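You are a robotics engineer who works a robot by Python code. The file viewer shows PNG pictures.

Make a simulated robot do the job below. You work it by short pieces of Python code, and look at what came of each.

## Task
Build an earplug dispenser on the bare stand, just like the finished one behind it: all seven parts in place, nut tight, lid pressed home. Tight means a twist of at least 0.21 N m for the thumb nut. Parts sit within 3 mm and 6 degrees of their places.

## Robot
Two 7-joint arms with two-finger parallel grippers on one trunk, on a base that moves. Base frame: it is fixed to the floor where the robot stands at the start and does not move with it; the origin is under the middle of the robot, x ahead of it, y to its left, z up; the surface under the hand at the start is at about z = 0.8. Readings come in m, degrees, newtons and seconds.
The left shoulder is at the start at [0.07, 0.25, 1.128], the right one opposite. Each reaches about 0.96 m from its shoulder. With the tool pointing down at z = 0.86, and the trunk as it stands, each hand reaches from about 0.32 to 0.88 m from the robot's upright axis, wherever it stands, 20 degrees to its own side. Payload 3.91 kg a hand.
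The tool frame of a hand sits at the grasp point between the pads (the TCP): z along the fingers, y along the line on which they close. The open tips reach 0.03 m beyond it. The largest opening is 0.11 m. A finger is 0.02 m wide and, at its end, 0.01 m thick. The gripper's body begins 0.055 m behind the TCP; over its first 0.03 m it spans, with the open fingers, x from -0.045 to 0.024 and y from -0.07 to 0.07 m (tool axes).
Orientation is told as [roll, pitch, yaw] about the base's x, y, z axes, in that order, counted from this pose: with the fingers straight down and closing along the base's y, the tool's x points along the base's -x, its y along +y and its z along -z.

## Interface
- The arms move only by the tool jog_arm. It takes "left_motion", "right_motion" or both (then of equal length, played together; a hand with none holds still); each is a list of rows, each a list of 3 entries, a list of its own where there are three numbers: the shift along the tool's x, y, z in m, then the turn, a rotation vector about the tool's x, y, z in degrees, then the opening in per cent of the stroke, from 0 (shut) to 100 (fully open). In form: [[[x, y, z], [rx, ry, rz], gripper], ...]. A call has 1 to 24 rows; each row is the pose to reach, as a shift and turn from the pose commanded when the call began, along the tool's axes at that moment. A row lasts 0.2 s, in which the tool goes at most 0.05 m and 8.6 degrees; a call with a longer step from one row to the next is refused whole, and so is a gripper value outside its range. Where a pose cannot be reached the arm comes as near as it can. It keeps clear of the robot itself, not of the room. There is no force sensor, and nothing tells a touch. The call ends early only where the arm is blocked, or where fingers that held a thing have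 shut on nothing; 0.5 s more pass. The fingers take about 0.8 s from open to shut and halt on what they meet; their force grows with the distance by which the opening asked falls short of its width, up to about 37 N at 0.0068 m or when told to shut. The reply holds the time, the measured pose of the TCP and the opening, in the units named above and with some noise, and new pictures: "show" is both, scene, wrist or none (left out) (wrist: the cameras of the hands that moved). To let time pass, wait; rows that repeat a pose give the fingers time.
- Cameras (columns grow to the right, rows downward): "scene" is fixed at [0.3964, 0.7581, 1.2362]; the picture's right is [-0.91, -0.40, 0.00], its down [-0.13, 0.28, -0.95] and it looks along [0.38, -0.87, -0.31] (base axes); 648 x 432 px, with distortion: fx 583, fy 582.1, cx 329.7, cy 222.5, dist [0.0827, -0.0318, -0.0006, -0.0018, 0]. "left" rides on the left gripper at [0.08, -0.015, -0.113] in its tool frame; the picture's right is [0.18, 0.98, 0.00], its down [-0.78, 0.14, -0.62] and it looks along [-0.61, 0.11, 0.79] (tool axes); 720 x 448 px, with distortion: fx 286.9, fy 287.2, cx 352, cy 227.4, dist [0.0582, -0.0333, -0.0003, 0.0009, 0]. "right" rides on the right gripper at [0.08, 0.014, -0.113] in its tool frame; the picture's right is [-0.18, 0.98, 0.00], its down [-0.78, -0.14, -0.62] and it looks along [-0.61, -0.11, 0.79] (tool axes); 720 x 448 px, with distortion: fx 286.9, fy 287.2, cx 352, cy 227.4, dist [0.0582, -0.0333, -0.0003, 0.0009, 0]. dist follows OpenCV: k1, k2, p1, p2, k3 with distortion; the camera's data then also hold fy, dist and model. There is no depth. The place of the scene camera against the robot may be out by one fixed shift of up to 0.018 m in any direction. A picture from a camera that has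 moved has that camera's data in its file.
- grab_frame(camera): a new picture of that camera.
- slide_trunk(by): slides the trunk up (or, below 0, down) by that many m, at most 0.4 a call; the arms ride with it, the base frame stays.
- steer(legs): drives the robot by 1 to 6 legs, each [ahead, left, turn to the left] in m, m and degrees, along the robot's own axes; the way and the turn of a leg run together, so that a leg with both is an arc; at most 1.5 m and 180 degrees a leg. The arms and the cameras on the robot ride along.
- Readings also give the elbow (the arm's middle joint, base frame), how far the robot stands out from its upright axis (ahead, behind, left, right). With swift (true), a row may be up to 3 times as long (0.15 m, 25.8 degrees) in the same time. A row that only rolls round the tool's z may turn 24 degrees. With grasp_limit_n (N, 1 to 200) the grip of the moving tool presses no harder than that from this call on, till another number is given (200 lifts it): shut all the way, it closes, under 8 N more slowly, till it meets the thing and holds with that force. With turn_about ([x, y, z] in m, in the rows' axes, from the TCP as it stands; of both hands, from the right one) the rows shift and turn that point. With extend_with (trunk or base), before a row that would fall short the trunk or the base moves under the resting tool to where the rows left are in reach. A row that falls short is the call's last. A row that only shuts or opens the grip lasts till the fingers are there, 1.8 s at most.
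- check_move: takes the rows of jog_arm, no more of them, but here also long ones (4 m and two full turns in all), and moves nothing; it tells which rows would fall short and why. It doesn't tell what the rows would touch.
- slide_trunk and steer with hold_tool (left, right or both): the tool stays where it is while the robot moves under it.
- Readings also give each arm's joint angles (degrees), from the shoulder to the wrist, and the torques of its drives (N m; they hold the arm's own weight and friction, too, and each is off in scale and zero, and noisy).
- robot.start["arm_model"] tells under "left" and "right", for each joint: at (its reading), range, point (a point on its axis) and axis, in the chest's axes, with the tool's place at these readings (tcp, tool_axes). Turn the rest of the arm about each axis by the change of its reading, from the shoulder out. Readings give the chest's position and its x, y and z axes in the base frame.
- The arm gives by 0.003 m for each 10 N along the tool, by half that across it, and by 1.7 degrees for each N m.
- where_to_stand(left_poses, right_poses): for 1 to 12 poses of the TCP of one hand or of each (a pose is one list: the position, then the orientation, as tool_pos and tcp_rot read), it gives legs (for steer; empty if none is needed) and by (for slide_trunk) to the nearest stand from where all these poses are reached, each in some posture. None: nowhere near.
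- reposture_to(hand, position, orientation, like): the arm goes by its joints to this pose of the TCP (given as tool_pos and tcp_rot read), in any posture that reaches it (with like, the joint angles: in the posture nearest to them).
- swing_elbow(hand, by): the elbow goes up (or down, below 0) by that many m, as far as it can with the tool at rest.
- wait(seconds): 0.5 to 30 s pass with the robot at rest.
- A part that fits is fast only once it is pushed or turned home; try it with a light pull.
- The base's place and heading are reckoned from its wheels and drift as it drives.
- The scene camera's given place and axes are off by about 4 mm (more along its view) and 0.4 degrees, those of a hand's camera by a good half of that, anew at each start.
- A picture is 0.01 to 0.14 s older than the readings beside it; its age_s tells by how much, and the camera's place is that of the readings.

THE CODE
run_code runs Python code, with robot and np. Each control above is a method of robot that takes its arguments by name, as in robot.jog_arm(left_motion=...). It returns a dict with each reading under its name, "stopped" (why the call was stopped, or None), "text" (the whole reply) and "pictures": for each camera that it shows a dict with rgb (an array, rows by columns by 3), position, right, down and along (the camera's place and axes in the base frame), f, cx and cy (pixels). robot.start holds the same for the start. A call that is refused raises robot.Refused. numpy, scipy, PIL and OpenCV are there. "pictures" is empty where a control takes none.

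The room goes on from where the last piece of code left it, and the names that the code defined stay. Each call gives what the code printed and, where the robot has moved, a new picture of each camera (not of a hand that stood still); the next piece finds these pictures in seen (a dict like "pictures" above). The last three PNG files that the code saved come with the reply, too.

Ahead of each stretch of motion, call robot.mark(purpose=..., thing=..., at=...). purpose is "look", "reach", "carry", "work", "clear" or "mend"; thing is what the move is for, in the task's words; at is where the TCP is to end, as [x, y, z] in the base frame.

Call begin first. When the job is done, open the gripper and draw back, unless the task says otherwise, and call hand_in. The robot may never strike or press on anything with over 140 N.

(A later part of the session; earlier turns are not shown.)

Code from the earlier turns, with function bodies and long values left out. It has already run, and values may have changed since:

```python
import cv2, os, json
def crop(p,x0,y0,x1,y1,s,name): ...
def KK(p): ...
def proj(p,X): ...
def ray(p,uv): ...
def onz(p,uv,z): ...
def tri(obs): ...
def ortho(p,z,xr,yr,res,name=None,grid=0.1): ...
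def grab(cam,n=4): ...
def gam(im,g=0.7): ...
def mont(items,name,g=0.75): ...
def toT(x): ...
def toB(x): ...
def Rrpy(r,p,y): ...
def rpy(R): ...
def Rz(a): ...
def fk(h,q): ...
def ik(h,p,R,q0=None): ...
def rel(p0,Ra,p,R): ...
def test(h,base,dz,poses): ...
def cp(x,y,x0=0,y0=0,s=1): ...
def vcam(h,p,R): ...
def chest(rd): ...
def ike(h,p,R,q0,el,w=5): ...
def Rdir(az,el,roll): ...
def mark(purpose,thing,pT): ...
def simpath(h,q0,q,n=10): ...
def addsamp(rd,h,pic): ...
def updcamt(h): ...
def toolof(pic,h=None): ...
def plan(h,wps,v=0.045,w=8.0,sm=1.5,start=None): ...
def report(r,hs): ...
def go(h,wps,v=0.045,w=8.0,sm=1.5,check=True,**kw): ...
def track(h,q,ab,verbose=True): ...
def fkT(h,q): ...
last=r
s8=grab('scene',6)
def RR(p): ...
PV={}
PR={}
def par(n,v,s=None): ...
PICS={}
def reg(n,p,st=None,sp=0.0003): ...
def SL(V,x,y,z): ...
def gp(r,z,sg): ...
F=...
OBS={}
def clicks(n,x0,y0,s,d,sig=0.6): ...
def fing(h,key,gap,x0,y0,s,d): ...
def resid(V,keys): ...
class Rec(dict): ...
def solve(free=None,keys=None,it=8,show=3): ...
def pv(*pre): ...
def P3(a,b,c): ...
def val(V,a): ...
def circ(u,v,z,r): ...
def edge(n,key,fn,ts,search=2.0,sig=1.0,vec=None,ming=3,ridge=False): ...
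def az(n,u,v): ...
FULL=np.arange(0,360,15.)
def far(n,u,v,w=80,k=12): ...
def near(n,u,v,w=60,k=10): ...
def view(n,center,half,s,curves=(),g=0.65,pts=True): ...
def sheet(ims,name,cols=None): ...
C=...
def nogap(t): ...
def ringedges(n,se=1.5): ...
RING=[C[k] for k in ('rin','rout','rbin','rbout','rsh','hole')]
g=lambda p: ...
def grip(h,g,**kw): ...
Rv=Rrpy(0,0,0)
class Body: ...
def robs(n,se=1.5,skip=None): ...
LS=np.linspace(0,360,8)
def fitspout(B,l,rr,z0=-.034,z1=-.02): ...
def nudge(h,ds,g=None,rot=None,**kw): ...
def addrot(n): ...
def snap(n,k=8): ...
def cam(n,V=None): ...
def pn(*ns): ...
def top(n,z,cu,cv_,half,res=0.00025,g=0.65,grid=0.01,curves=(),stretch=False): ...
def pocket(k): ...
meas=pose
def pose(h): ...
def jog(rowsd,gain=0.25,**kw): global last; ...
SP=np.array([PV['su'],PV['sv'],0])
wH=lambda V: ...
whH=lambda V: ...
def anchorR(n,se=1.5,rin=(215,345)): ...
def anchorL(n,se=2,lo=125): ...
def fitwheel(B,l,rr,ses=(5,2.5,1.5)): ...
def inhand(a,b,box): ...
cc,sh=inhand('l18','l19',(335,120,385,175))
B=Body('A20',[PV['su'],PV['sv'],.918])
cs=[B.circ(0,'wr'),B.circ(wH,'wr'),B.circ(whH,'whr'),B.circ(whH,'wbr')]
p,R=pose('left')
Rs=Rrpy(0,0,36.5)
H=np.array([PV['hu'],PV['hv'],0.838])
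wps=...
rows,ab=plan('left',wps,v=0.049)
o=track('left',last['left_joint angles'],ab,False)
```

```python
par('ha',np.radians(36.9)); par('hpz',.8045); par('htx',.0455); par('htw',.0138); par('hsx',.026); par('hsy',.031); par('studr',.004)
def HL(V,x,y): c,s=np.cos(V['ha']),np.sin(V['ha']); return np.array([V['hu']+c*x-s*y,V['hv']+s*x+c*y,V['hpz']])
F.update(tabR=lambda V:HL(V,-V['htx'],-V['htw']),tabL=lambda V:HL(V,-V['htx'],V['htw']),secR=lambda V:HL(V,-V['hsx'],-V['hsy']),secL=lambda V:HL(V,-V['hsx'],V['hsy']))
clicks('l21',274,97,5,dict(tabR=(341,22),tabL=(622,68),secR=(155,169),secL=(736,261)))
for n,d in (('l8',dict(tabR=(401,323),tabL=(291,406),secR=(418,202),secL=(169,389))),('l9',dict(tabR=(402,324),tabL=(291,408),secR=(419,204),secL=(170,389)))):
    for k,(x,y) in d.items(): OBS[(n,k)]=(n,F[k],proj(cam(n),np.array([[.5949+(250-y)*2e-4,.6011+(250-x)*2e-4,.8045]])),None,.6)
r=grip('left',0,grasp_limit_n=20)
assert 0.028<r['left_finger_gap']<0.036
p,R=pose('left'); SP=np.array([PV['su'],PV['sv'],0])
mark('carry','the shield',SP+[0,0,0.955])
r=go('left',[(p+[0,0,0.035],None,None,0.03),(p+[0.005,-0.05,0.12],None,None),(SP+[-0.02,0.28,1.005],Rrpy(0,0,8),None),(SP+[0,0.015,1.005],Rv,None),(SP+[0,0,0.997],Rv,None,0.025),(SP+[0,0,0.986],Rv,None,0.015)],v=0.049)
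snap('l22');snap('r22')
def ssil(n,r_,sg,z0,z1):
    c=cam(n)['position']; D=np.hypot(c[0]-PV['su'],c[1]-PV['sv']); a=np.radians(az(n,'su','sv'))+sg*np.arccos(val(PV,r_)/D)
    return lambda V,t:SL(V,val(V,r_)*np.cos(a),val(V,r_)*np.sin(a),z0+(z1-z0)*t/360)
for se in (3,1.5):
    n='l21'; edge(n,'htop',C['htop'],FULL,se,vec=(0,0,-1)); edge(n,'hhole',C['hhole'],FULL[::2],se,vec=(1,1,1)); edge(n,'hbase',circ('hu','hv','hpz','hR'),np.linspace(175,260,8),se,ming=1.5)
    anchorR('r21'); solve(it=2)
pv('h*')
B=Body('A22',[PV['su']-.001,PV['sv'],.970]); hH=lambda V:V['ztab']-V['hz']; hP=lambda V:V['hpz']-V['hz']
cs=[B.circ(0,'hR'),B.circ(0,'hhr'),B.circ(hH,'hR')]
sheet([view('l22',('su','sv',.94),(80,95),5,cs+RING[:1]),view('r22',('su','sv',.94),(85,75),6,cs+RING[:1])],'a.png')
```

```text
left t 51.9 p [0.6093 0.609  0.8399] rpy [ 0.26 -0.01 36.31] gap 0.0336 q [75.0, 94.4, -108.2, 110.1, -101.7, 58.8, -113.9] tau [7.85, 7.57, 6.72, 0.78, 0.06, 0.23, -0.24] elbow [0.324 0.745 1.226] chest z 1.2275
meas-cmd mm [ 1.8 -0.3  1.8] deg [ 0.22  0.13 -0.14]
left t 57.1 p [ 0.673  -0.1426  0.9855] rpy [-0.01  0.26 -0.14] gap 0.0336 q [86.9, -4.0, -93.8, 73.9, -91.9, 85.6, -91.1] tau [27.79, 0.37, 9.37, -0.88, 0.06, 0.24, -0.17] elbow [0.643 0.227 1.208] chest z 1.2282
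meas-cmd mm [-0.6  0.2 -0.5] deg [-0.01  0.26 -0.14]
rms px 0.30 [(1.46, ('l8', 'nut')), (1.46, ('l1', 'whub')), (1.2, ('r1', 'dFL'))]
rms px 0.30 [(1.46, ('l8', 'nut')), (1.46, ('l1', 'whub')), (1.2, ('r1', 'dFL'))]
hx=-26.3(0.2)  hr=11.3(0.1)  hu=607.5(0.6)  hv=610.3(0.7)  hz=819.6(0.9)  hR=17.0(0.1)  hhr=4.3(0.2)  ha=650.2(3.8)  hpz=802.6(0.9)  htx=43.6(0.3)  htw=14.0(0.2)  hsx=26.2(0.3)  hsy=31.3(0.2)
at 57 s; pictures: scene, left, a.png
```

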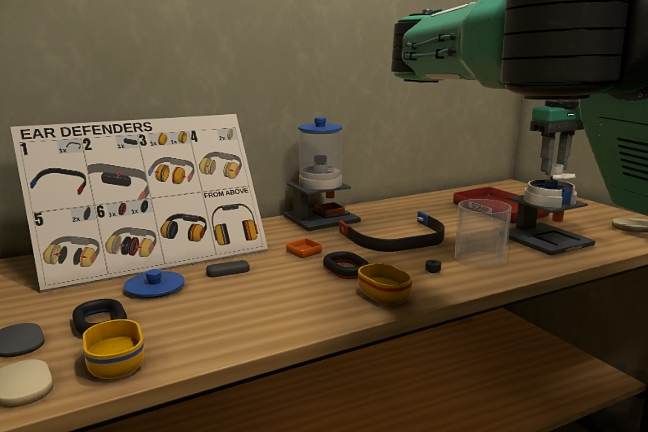

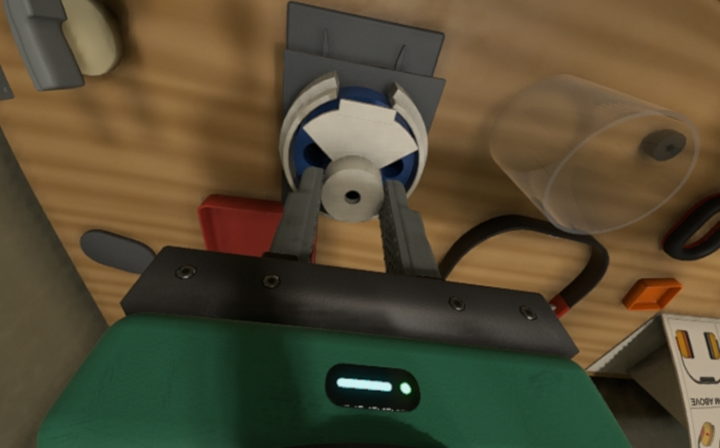

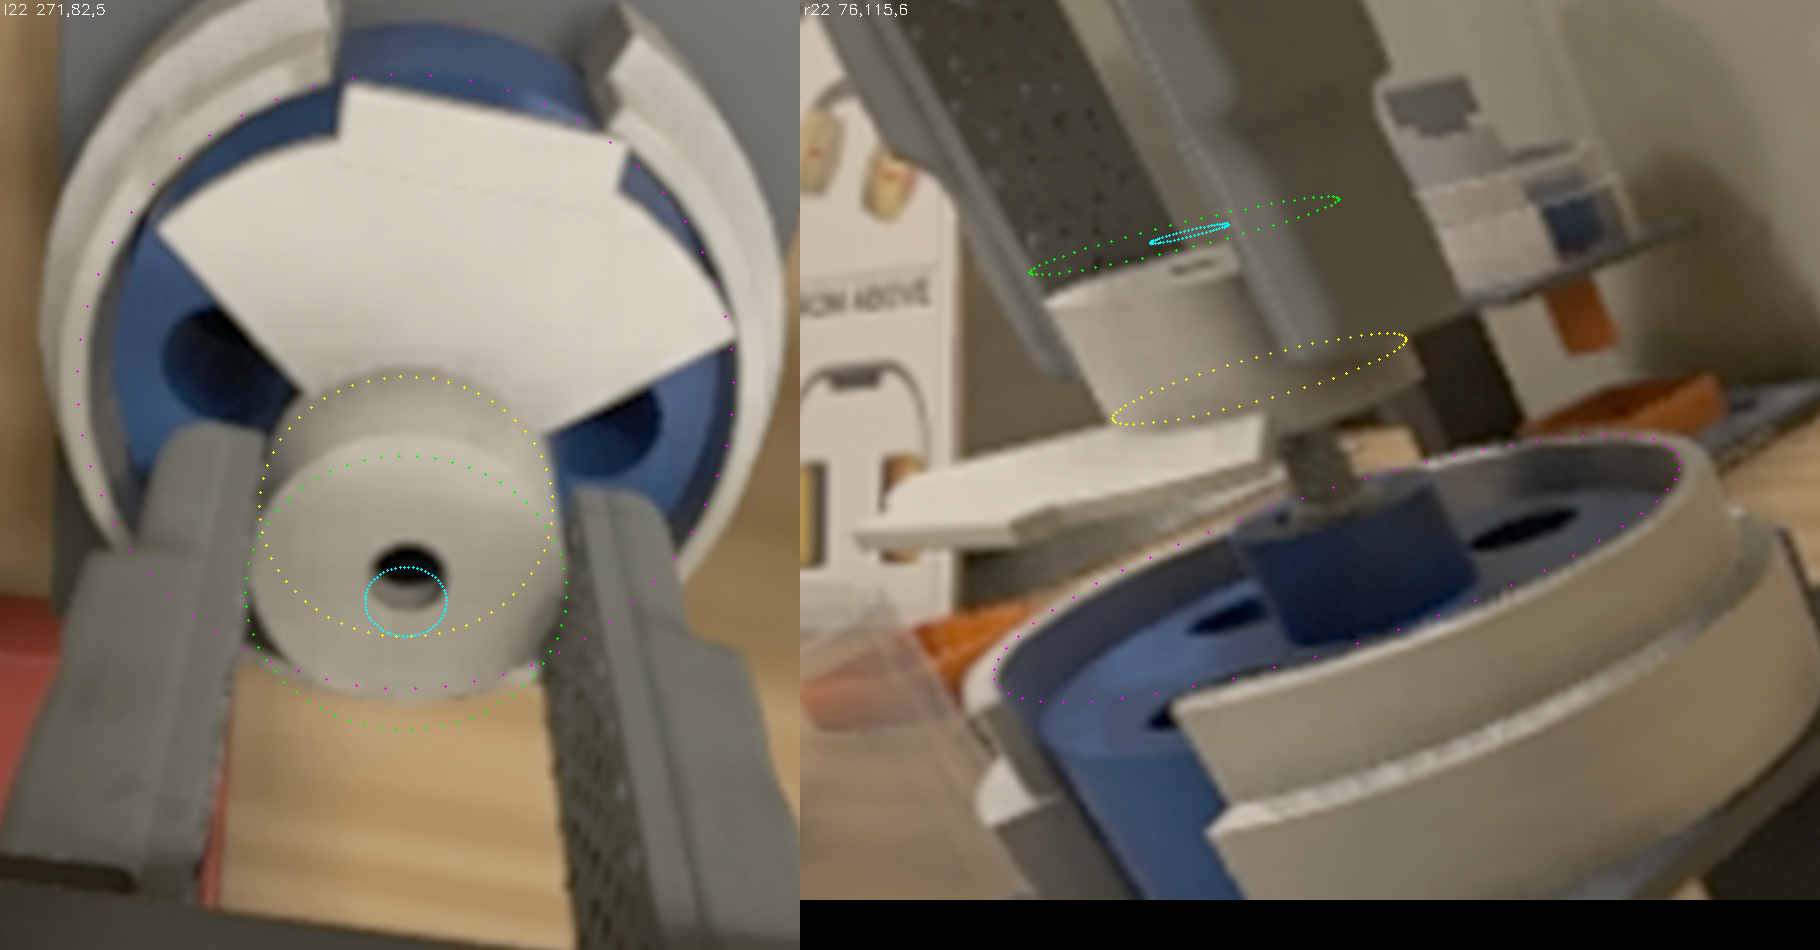

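```python
par('hH',-.020); hH='hH'
PV['A22z']=.9655; PR['A22z']=(.9655,.01)
def fitshield(B,l,rr,ses=(3,2,1.5),corners=None,stud=None):
    if B.pre+'y' not in PV: par(B.pre+'y',0.02,0.2)
    def BL(V,x,y,z=None):
        c,s=np.cos(V[B.pre+'y']),np.sin(V[B.pre+'y']); return B.pt(V,c*x-s*y,s*x+c*y,hP(V) if z is None else z)
    B.BL=BL
    for se in ses:
        anchorL(l,min(se,3),100); anchorR(rr,min(se,2))
        n=l; edge(n,'Atop',B.circ(0,'hR'),np.r_[-45:46:9],se,vec=(0.5,0,-1)); edge(n,'Atop2',B.circ(0,'hR'),np.r_[120:241:10],se,ming=2,vec=(-1,-1,-1)); edge(n,'Ahole',B.circ(0,'hhr'),FULL,se,vec=(1,1,1))
        edge(n,'Atab',lambda V,t:BL(V,-V['htx'],t),np.linspace(-.012,.012,8),se)
        for sg in (1,-1):
            edge(n,f'Asec{sg}',lambda V,t,sg=sg:BL(V,-V['hsx']*t,sg*V['hsy']*t),np.linspace(.5,.95,8),se); edge(n,f'Atabs{sg}',lambda V,t,sg=sg:BL(V,t,sg*V['htw']),np.linspace(-.0425,-.040,3),se)
        n=rr; edge(n,'As-1',B.sil(n,'hR',-1,-.015,-.002),LS,se); edge(n,'As1',B.sil(n,'hR',1,-.019,-.013),LS,se,ming=1.5)
        edge(n,'Atop',B.circ(0,'hR'),np.linspace(30,125,8),se); edge(n,'Abot',B.circ('hH','hR'),np.linspace(235,300,8),se,ming=1.5)
        for sg in (1,-1):
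            if stud: edge(n,f'stud{sg}',ssil(n,'studr',sg,*stud),LS,1.5)
        solve(it=3,free=B.names()+[B.pre+'y','hH']+pn(l,rr))
    solve(it=2); pv(B.pre+'*','su','sv','sa','zd','hH','studr','hhr',l+'_0',l+'_1',l+'_2')
    print('hole-stud',(B.pt(PV,0,0,-.003)-F['tip'](PV))*1e3)
    cs=[B.circ(0,'hR'),B.circ(0,'hhr'),B.circ('hH','hR'),circ('su','sv','zt','studr')]
    sheet([view(l,('su','sv',.94),(80,95),5,cs),view(rr,('su','sv',.94),(65,55),8,cs)],'a.png')
for sg in (1,-1): edge('r21',f'stud{sg}',ssil('r21','studr',sg,.937,.944),LS,1.5)
fitshield(B,'l22','r22',stud=(.937,.941))
```

```text
rms px 0.63 [(1.86, ('r22', 'Abot')), (1.31, ('l22', 'rbout')), (1.09, ('l22', 'Atop'))]
rms px 0.39 [(0.8, ('l22', 'Atop')), (0.78, ('l22', 'rbout')), (0.58, ('r22', 'rsh'))]
rms px 0.31 [(0.61, ('l22', 'rbout')), (0.57, ('r22', 'stud-1')), (0.53, ('r22', 'stud1'))]
rms px 0.30 [(1.47, ('l1', 'whub')), (1.46, ('l8', 'nut')), (1.2, ('r1', 'dFL'))]
su=673.5(0.3)  sv=-142.7(0.2)  sa=7.9(1.8)  zd=889.8(0.4)  hhr=4.3(0.1)  studr=3.8(0.1)  l22_0=0.3(0.3)  l22_1=-0.7(0.3)  l22_2=0.2(0.4)  A22u=671.8(0.4)  A22v=-143.6(0.3)  A22z=967.1(0.5)  A22a=5.7(11.8)  A22b=4.5(15.7)  hH=-19.8(0.6)  A22y=-12.8(9.9)
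hole-stud [-1.7296 -0.8759 18.0936]
at 57 s; pictures: a.png
```

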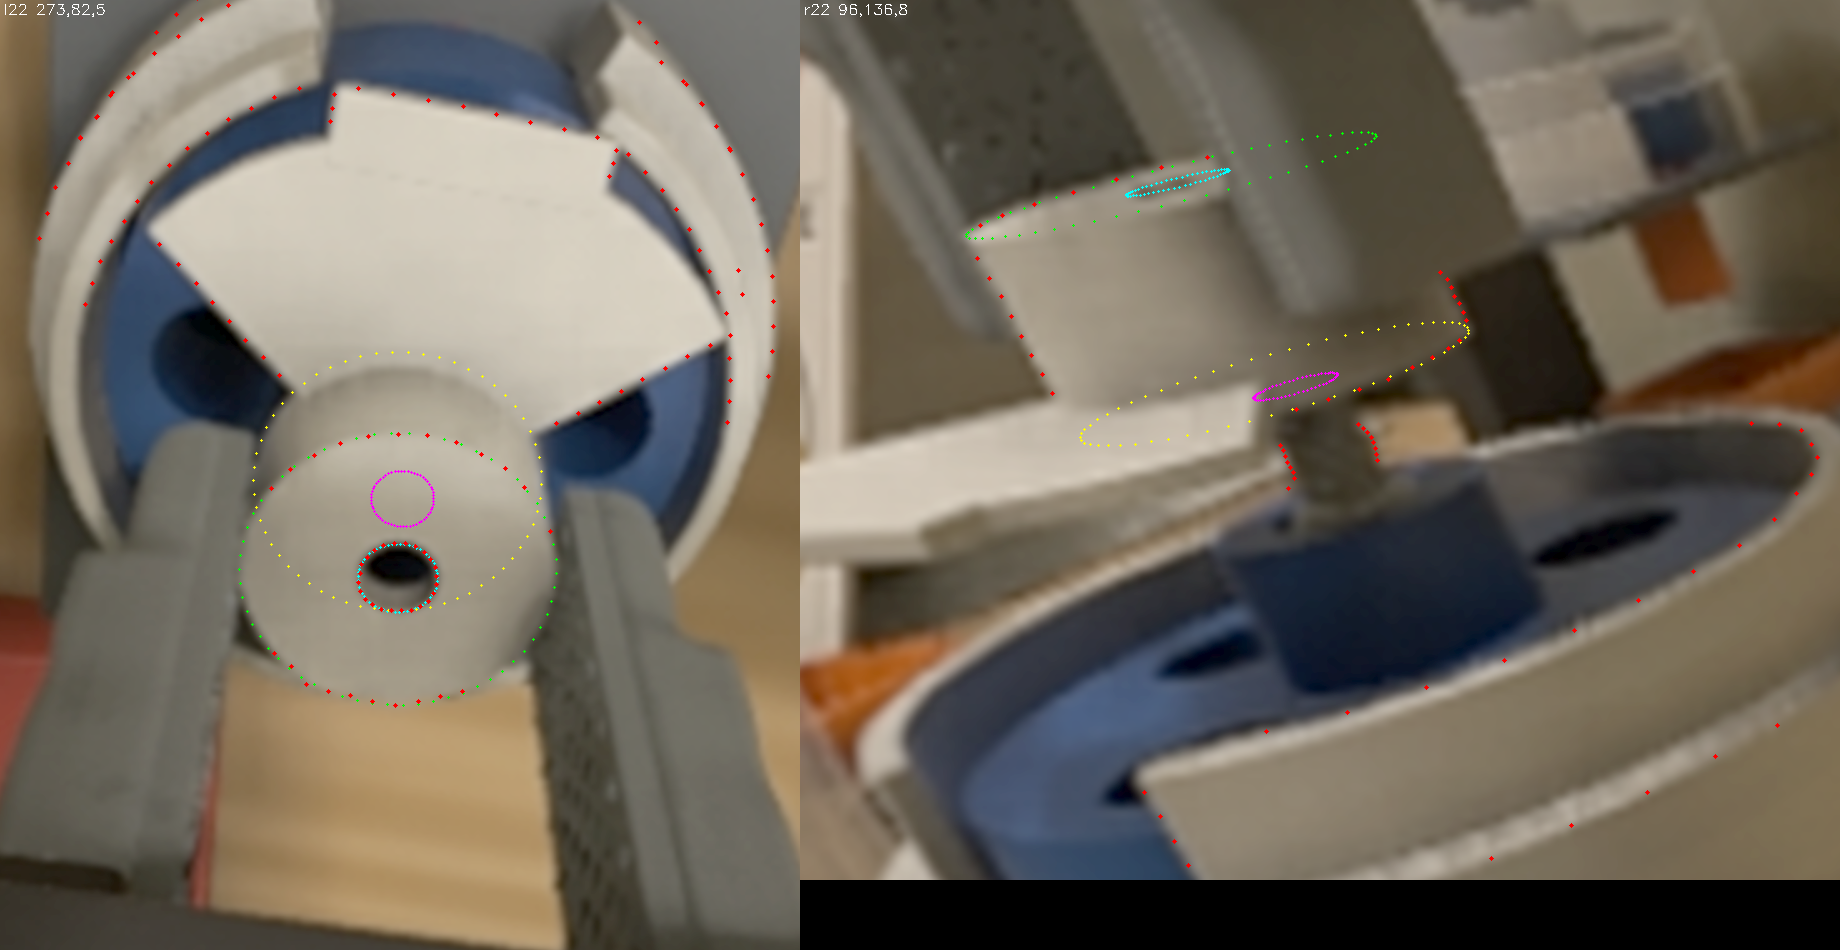

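```python
r=nudge('left',[(1,.5,-2),(1.7,.9,-6),(1.7,.9,-10),(1.7,.9,-12)],rot=[(0,0,.6),(0,0,1.2),(0,0,1.2),(0,0,1.2)])
snap('l23');snap('r23')
B=Body('A23',np.array([PV['A22'+k] for k in 'uvz'])+[.0017,.0009,-.012]); fitshield(B,'l23','r23')
```

```text
left t 58.3 p [ 0.6738 -0.1425  0.9744] rpy [0.07 0.14 1.09] gap 0.0336 q [86.1, -4.1, -94.5, 73.5, -92.6, 84.8, -90.2] tau [26.91, 1.08, 8.75, -0.78, -0.24, 0.05, -0.1] elbow [0.645 0.227 1.199] chest z 1.2282
meas-cmd mm [-1.3 -0.6  0.5] deg [ 0.07  0.08 -0.07]
moved mm [  1.3668   0.7567 -11.8656]
rms px 0.66 [(1.95, ('l23', 'rbout')), (1.09, ('r23', 'As1')), (0.72, ('r23', 'rsh'))]
rms px 0.39 [(0.85, ('l23', 'rbout')), (0.75, ('r23', 'rsh')), (0.68, ('r23', 'As1'))]
rms px 0.27 [(0.57, ('r23', 'Abot')), (0.51, ('r23', 'As1')), (0.48, ('l23', 'rbout'))]
rms px 0.30 [(1.47, ('l1', 'whub')), (1.46, ('l8', 'nut')), (1.21, ('r1', 'dFL'))]
su=673.5(0.3)  sv=-142.7(0.2)  sa=7.7(1.8)  zd=889.8(0.4)  hhr=4.3(0.1)  studr=3.8(0.1)  hH=-19.9(0.4)  l23_0=0.7(0.3)  l23_1=0.1(0.3)  l23_2=-0.1(0.4)  A23u=673.4(0.4)  A23v=-142.4(0.3)  A23z=955.3(0.5)  A23a=2.8(11.7)  A23b=0.2(13.5)  A23y=10.8(8.7)
hole-stud [-0.0397  0.3639  6.3165]
at 58 s; pictures: scene, left, a.png
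```

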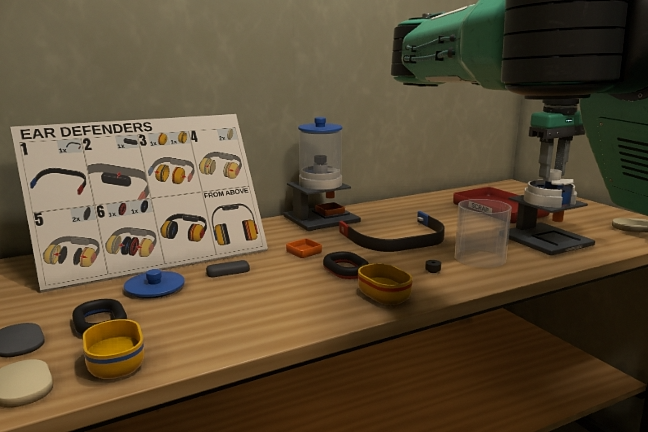

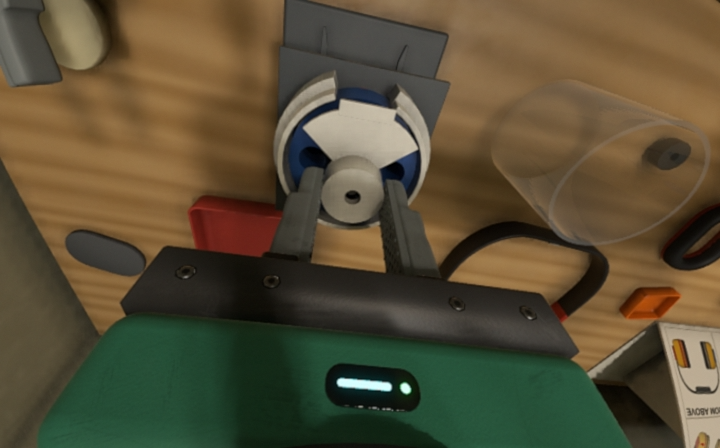

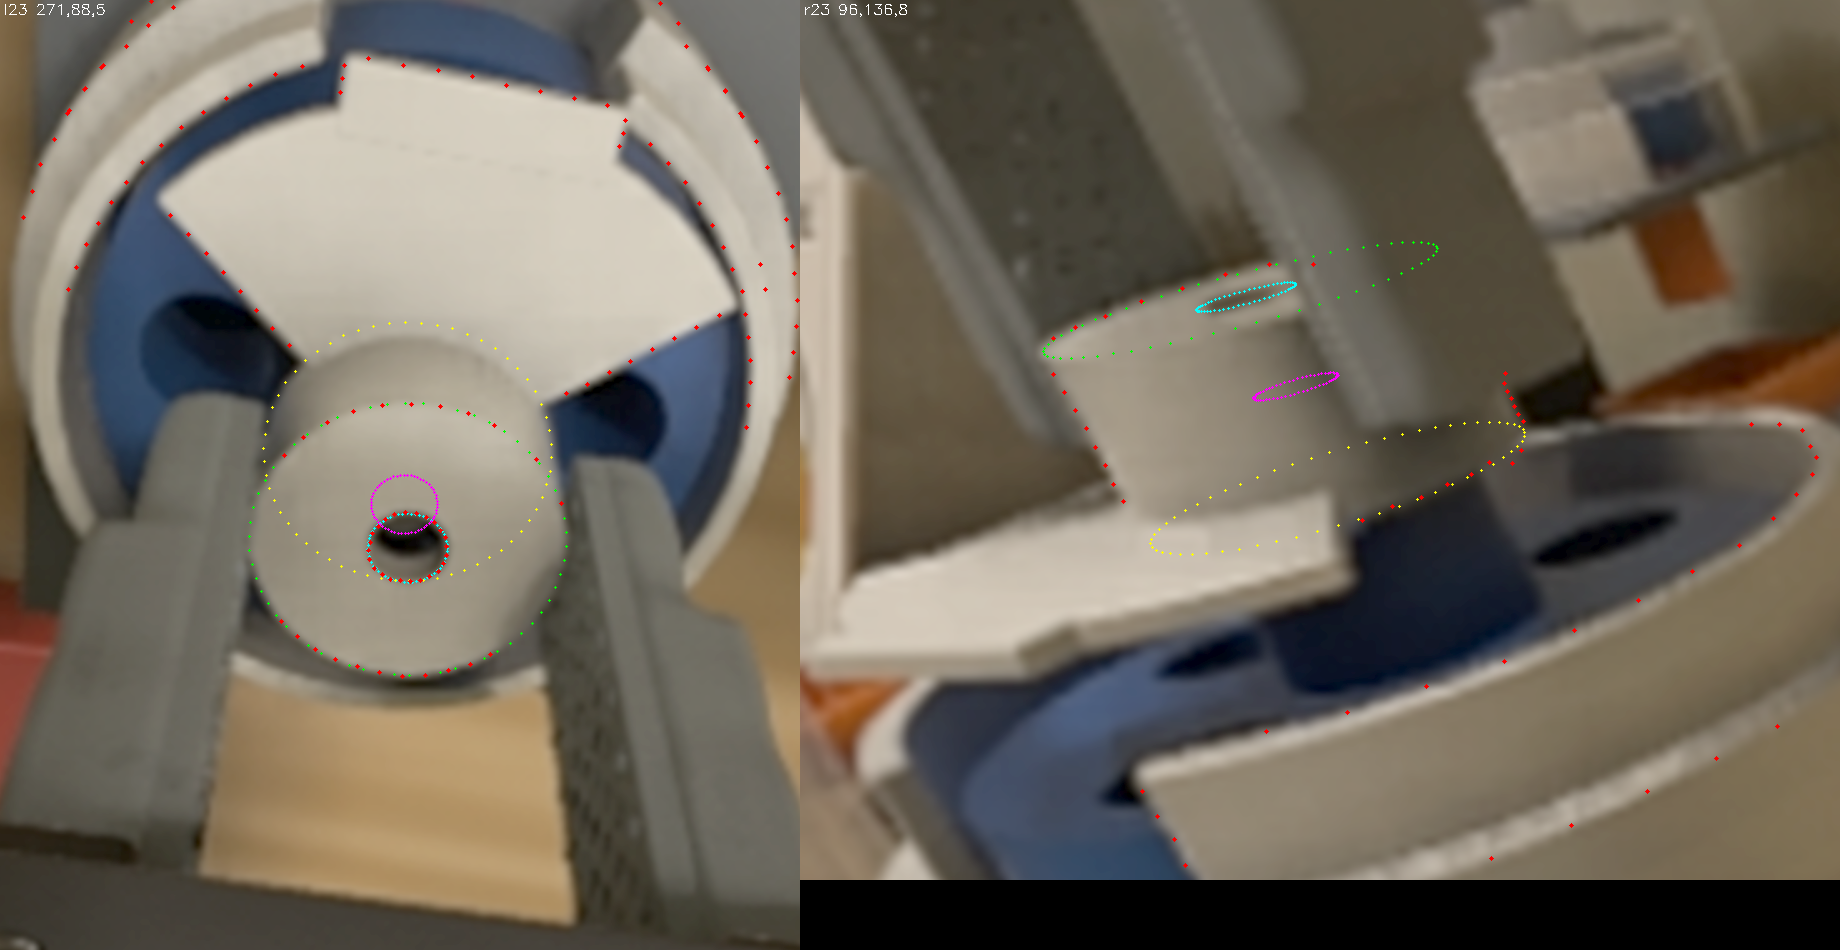

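```python
r=nudge('left',[(0,-.3,-2.5),(0,-.3,-5),(0,-.3,-7.5),(0,-.3,-9.5)])
snap('l24');snap('r24'); print(inhand('l23','l24',(335,105,385,185)))
B=Body('A24',np.array([PV['A23'+k] for k in 'uvz'])+[0,-.0003,-.0095]); fitshield(B,'l24','r24',(3,1.5))
```

```text
left t 59.4 p [ 0.6752 -0.1431  0.9643] rpy [0.08 0.17 1.17] gap 0.0336 q [85.3, -4.3, -95.0, 73.0, -93.1, 84.2, -90.4] tau [27.84, 1.36, 9.19, -0.68, -0.32, 0.07, -0.07] elbow [0.641 0.226 1.195] chest z 1.2281
meas-cmd mm [ 0.4 -0.8 -0.2] deg [0.06 0.09 0.03]
moved mm [ 0.096  -0.4891 -9.5592]
(0.9443178486714139, array([ 0.4006, -0.042 ], dtype=float32))
rms px 0.87 [(2.58, ('l24', 'Atop2')), (1.69, ('l24', 'rbout')), (1.56, ('r24', 'As1'))]
rms px 0.34 [(0.69, ('r24', 'Abot')), (0.67, ('l24', 'Atab')), (0.55, ('r23', 'Abot'))]
rms px 0.30 [(1.47, ('l1', 'whub')), (1.46, ('l8', 'nut')), (1.22, ('r1', 'dFL'))]
su=673.5(0.3)  sv=-142.8(0.2)  sa=7.7(1.7)  zd=889.7(0.3)  hhr=4.3(0.1)  studr=3.8(0.1)  hH=-19.9(0.3)  l24_0=-0.2(0.3)  l24_1=0.4(0.3)  l24_2=0.7(0.4)  A24u=674.1(0.4)  A24v=-142.7(0.3)  A24z=946.6(0.5)  A24a=81.8(11.8)  A24b=-1.2(12.7)  A24y=10.1(8.4)
hole-stud [ 0.3395  0.0518 -2.2373]
at 59 s; pictures: scene, left, a.png
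```

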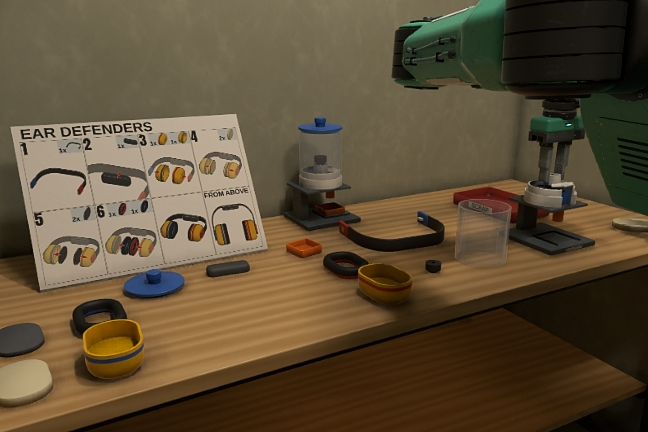

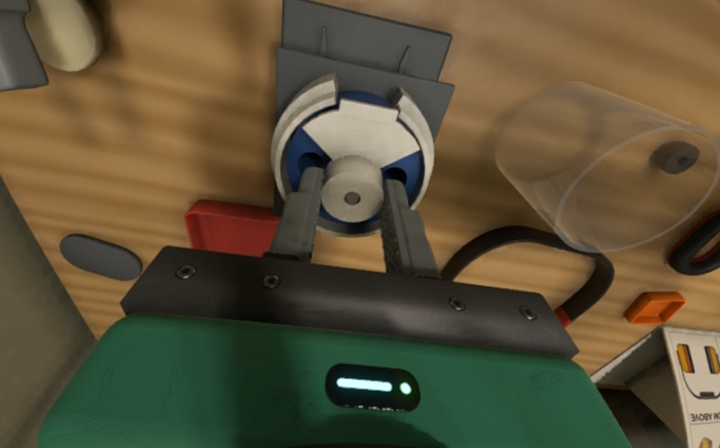

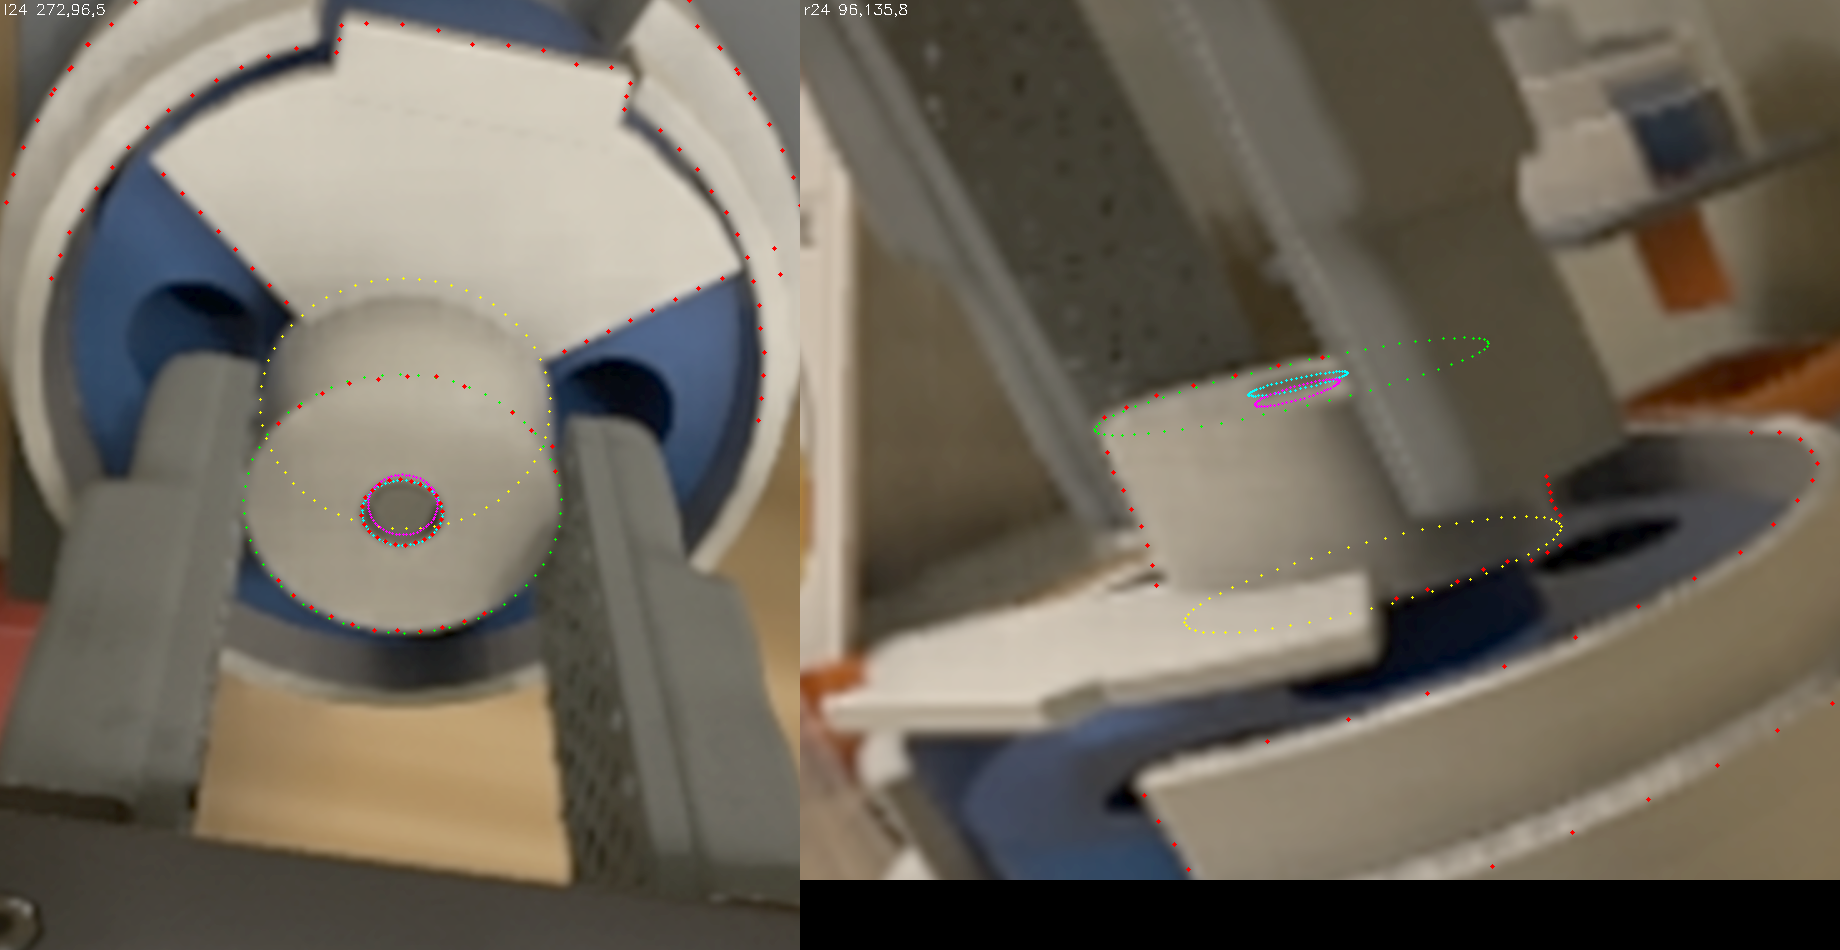

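```python
r=nudge('left',[(-.4,0,-2),(-.5,0,-4.5),(-.5,0,-6.5)])
snap('l25');snap('r25')
mark('clear','the shield',SP+[0,0,1.01])
r=grip('left',42)
snap('l26');snap('r26')
B=Body('A26',[PV['su'],PV['sv'],.939])
cs=[B.circ(0,'hR'),B.circ(0,'hhr'),B.circ('hH','hR'),circ('su','sv','zt','studr')]
sheet([view('r25',('su','sv',.93),(55,45),7,cs),view('r26',('su','sv',.93),(55,45),7,cs)],'a.png')
sheet([view('l26',('su','sv',.925),(90,90),5,cs)],'b.png')
```

```text
left t 60.1 p [ 0.6744 -0.1423  0.9587] rpy [0.06 0.16 1.27] gap 0.0336 q [84.9, -4.3, -95.3, 72.9, -93.4, 83.8, -90.4] tau [26.65, -0.67, 8.2, 0.26, -0.05, 0.05, 0.02] elbow [0.644 0.224 1.19 ] chest z 1.2283
meas-cmd mm [0.  0.2 0.7] deg [0.03 0.06 0.12]
moved mm [-0.4963  0.0493 -6.317 ]
left t 60.7 p [ 0.675  -0.1432  0.9582] rpy [0.06 0.15 1.13] gap 0.0464 q [84.8, -4.3, -95.4, 72.8, -93.5, 83.7, -90.5] tau [27.5, 1.08, 9.11, 1.06, -0.07, 0.15, -0.15] elbow [0.644 0.224 1.19 ] chest z 1.2282
meas-cmd mm [ 0.6 -0.8  0.1] deg [ 0.02  0.03 -0.05]
at 61 s; pictures: scene, left, a.png, b.png
```

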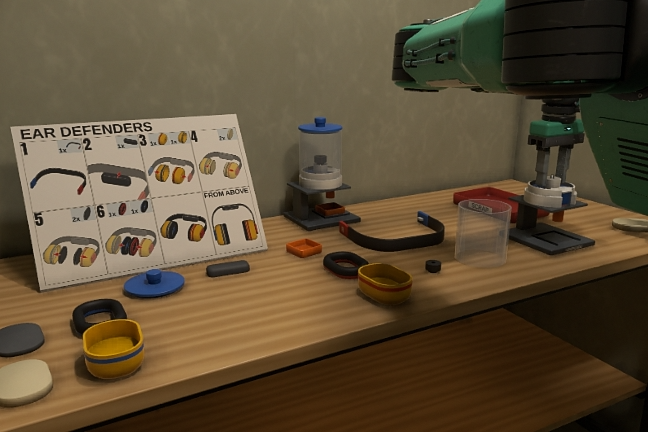

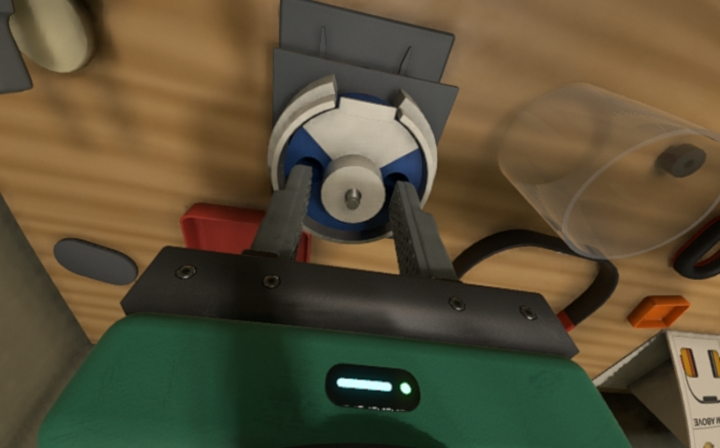

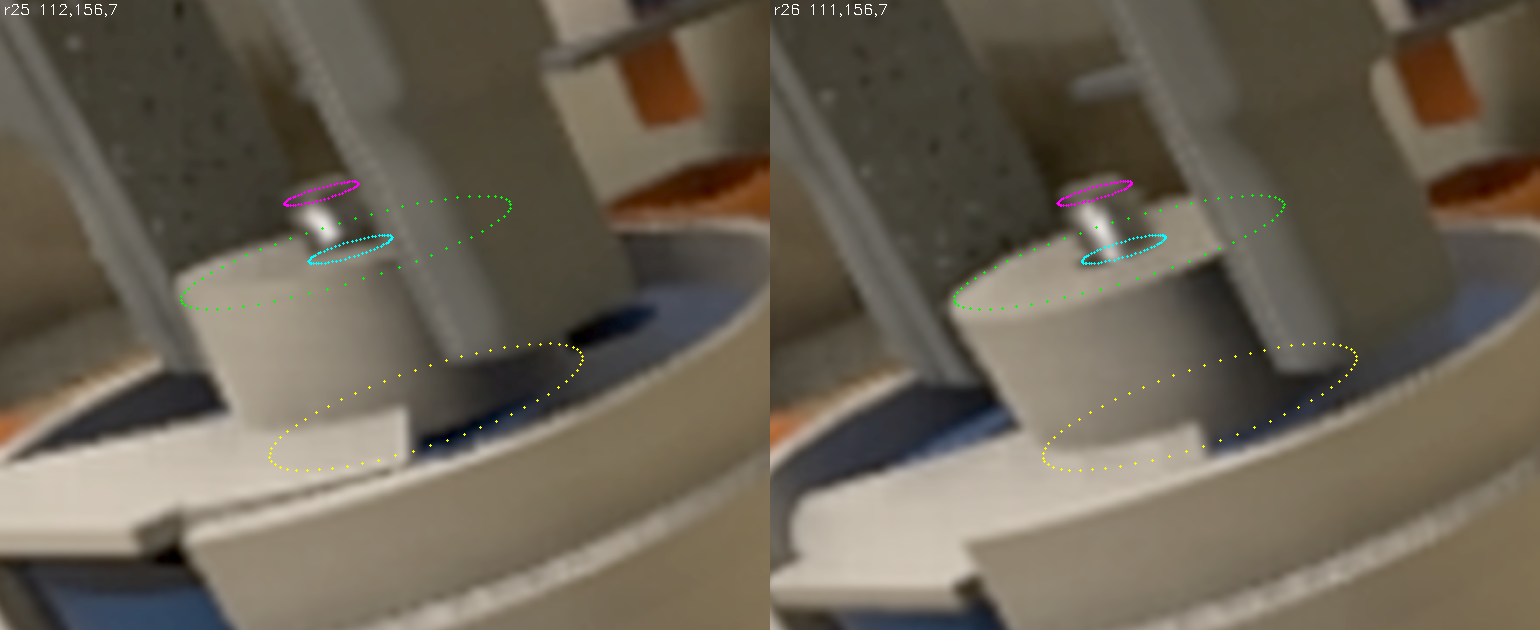

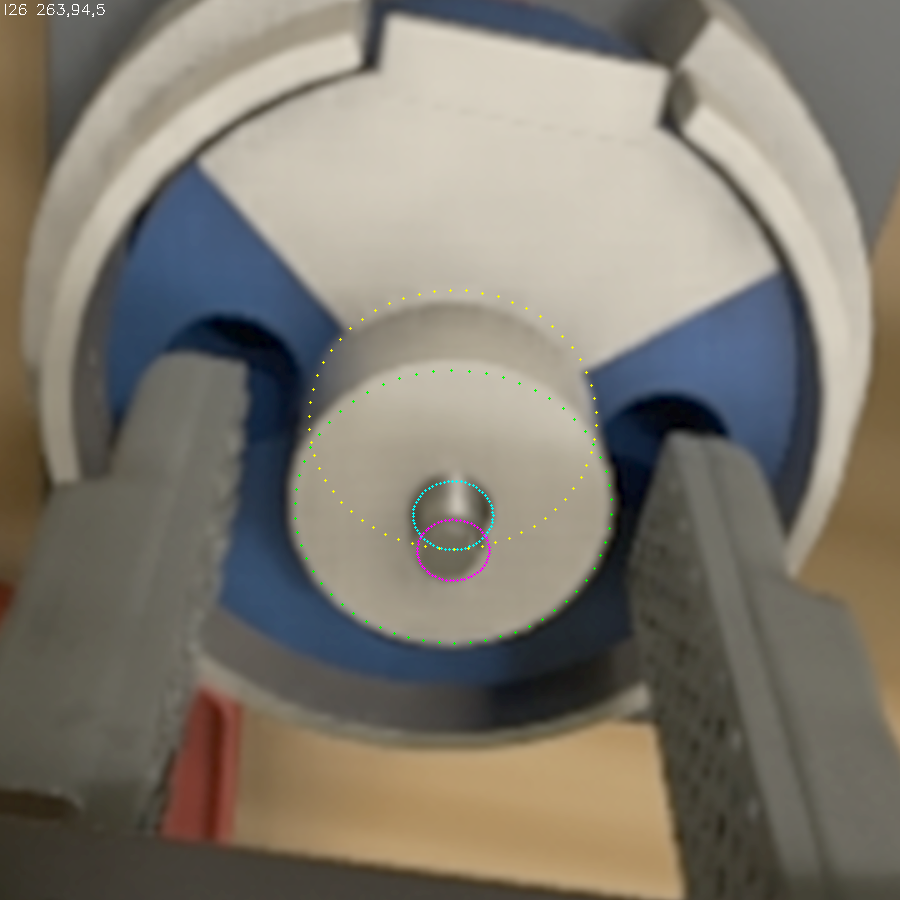

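```python
for k in [k for k in OBS if k[1]=='nbot']: del OBS[k]
X=onz(cam('l11'),[(514,190),(648,165),(565,233),(600,129)],0.905); print(X)
PV['tu'],PV['tv']=.655,.052
sheet([view(n,('nu','nv',.81),26,8,[C['ntop']],g=.5) for n in ('l8','r2','s3','r8')],'a.png')
sheet([view(n,('tu','tv',.855),hf,s,[C['ttop'],C['tbot']],g=.8,pts=False) for n,hf,s in (('l11',110,3),('s3',47,7),('r2',66,5))],'b.png')
p,R=pose('left')
rows=[rel(p,R,SP+[0,0,.975],Rrpy(0,0,0))+[40]]
for a in (90,170,255,170,90,0,-40,-60,-70,-78): rows.append([rows[0][0],[0,0,-a+1.2],40])
print(robot.check_move(left_motion=rows)['text'])
```

```text
[[0.673  0.0041 0.905 ]
 [0.633  0.0977 0.905 ]
 [0.7087 0.0757 0.905 ]
 [0.6137 0.0394 0.905 ]]
every row is in reach
at 61 s; pictures: scene, a.png, b.png
```

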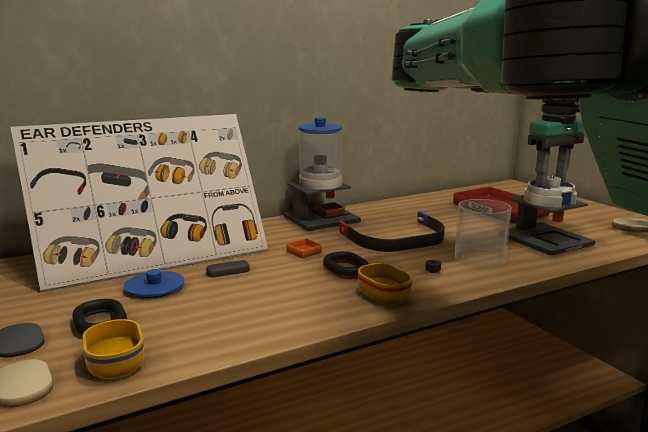

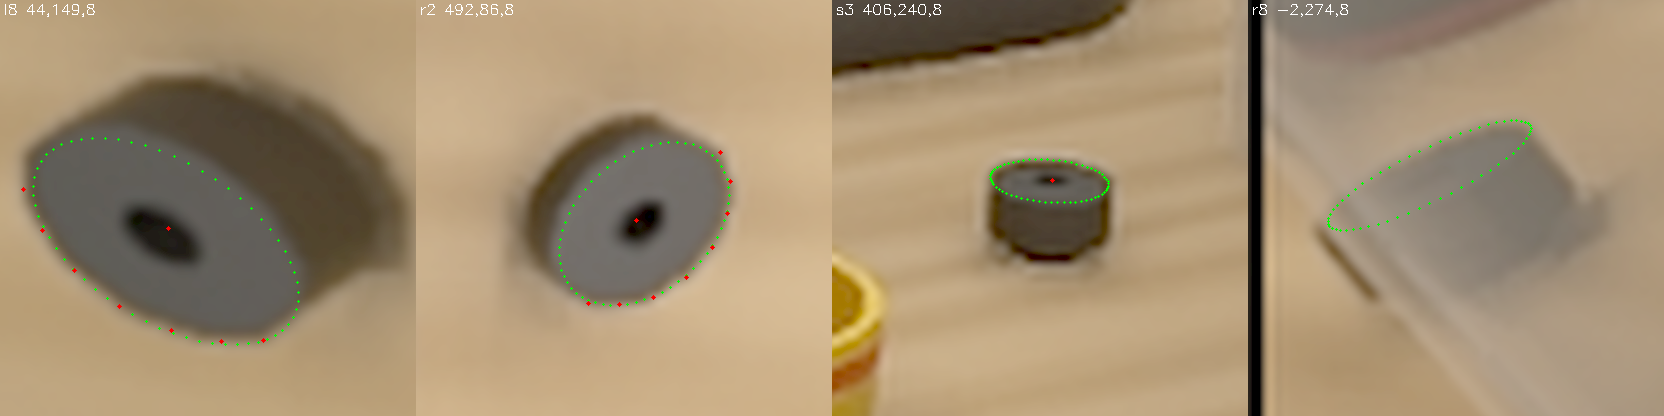

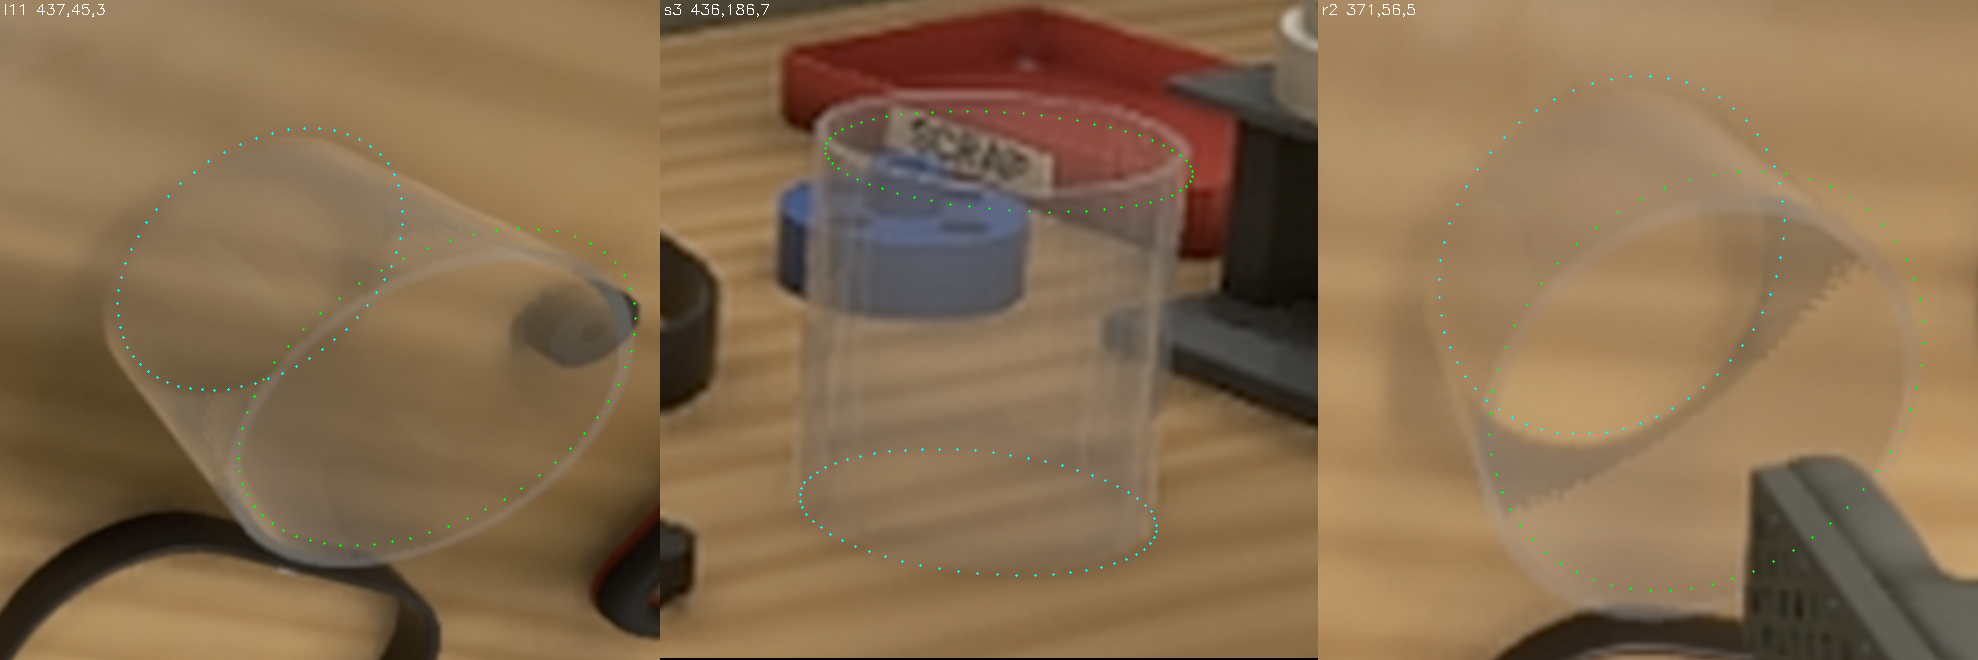

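```python
reg('s8',s8); c=cam('s8'); cpos8=cam('l8')['position']; d=ray(c,cp(452,262,290,120,5))[0]; X=c['position']+d*np.linalg.norm(cpos8-c['position']); print('cube lowest corner rel. camera',X-cpos8)
PV['tu'],PV['tv'],PV['tz']=.6585,.049,.911
p,R=pose('left'); Rn=Rrpy(0,0,100); N=np.array([PV['nu'],PV['nv'],0.8375]); print(N)
assert (X-cpos8)[2]>-0.025
wps=[(p+[0,0,0.035],None,None,0.025),(p+[0,0.02,0.05],Rrpy(0,0,8),None),(N+[0,-0.01,0.15],Rrpy(0,0,85),40),(N+[0,0,0.085],Rn,40),(N+[0,0,0.04],Rn,40,0.035),(N+[0,0,0.004],Rn,40,0.02)]
mark('reach','the thumb nut',N)
r=go('left',wps,w=8.4)
snap('l27');snap('r27')
par('nhr',.004); C['nhole']=circ('nu','nv','nz','nhr')
sheet([view('l27',('nu','nv',.81),(60,60),6,[C['ntop'],C['nhole']]),view('r27',('su','sv',.93),(55,45),8,cs)],'a.png')
```

```text
cube lowest corner rel. camera [-0.0021  0.0003 -0.0088]
[0.6511 0.1759 0.8375]
left t 65.2 p [0.6517 0.1759 0.8414] rpy [ 0.14  0.2  99.96] gap 0.0435 q [74.0, 40.1, -101.9, 111.6, -110.3, 74.3, 6.4] tau [22.16, 2.71, 8.38, 2.29, -0.01, 0.35, -0.03] elbow [0.608 0.531 1.139] chest z 1.2285
meas-cmd mm [ 0.6  0.  -0.1] deg [-0.22  0.1  -0.04]
at 65 s; pictures: scene, left, a.png
```

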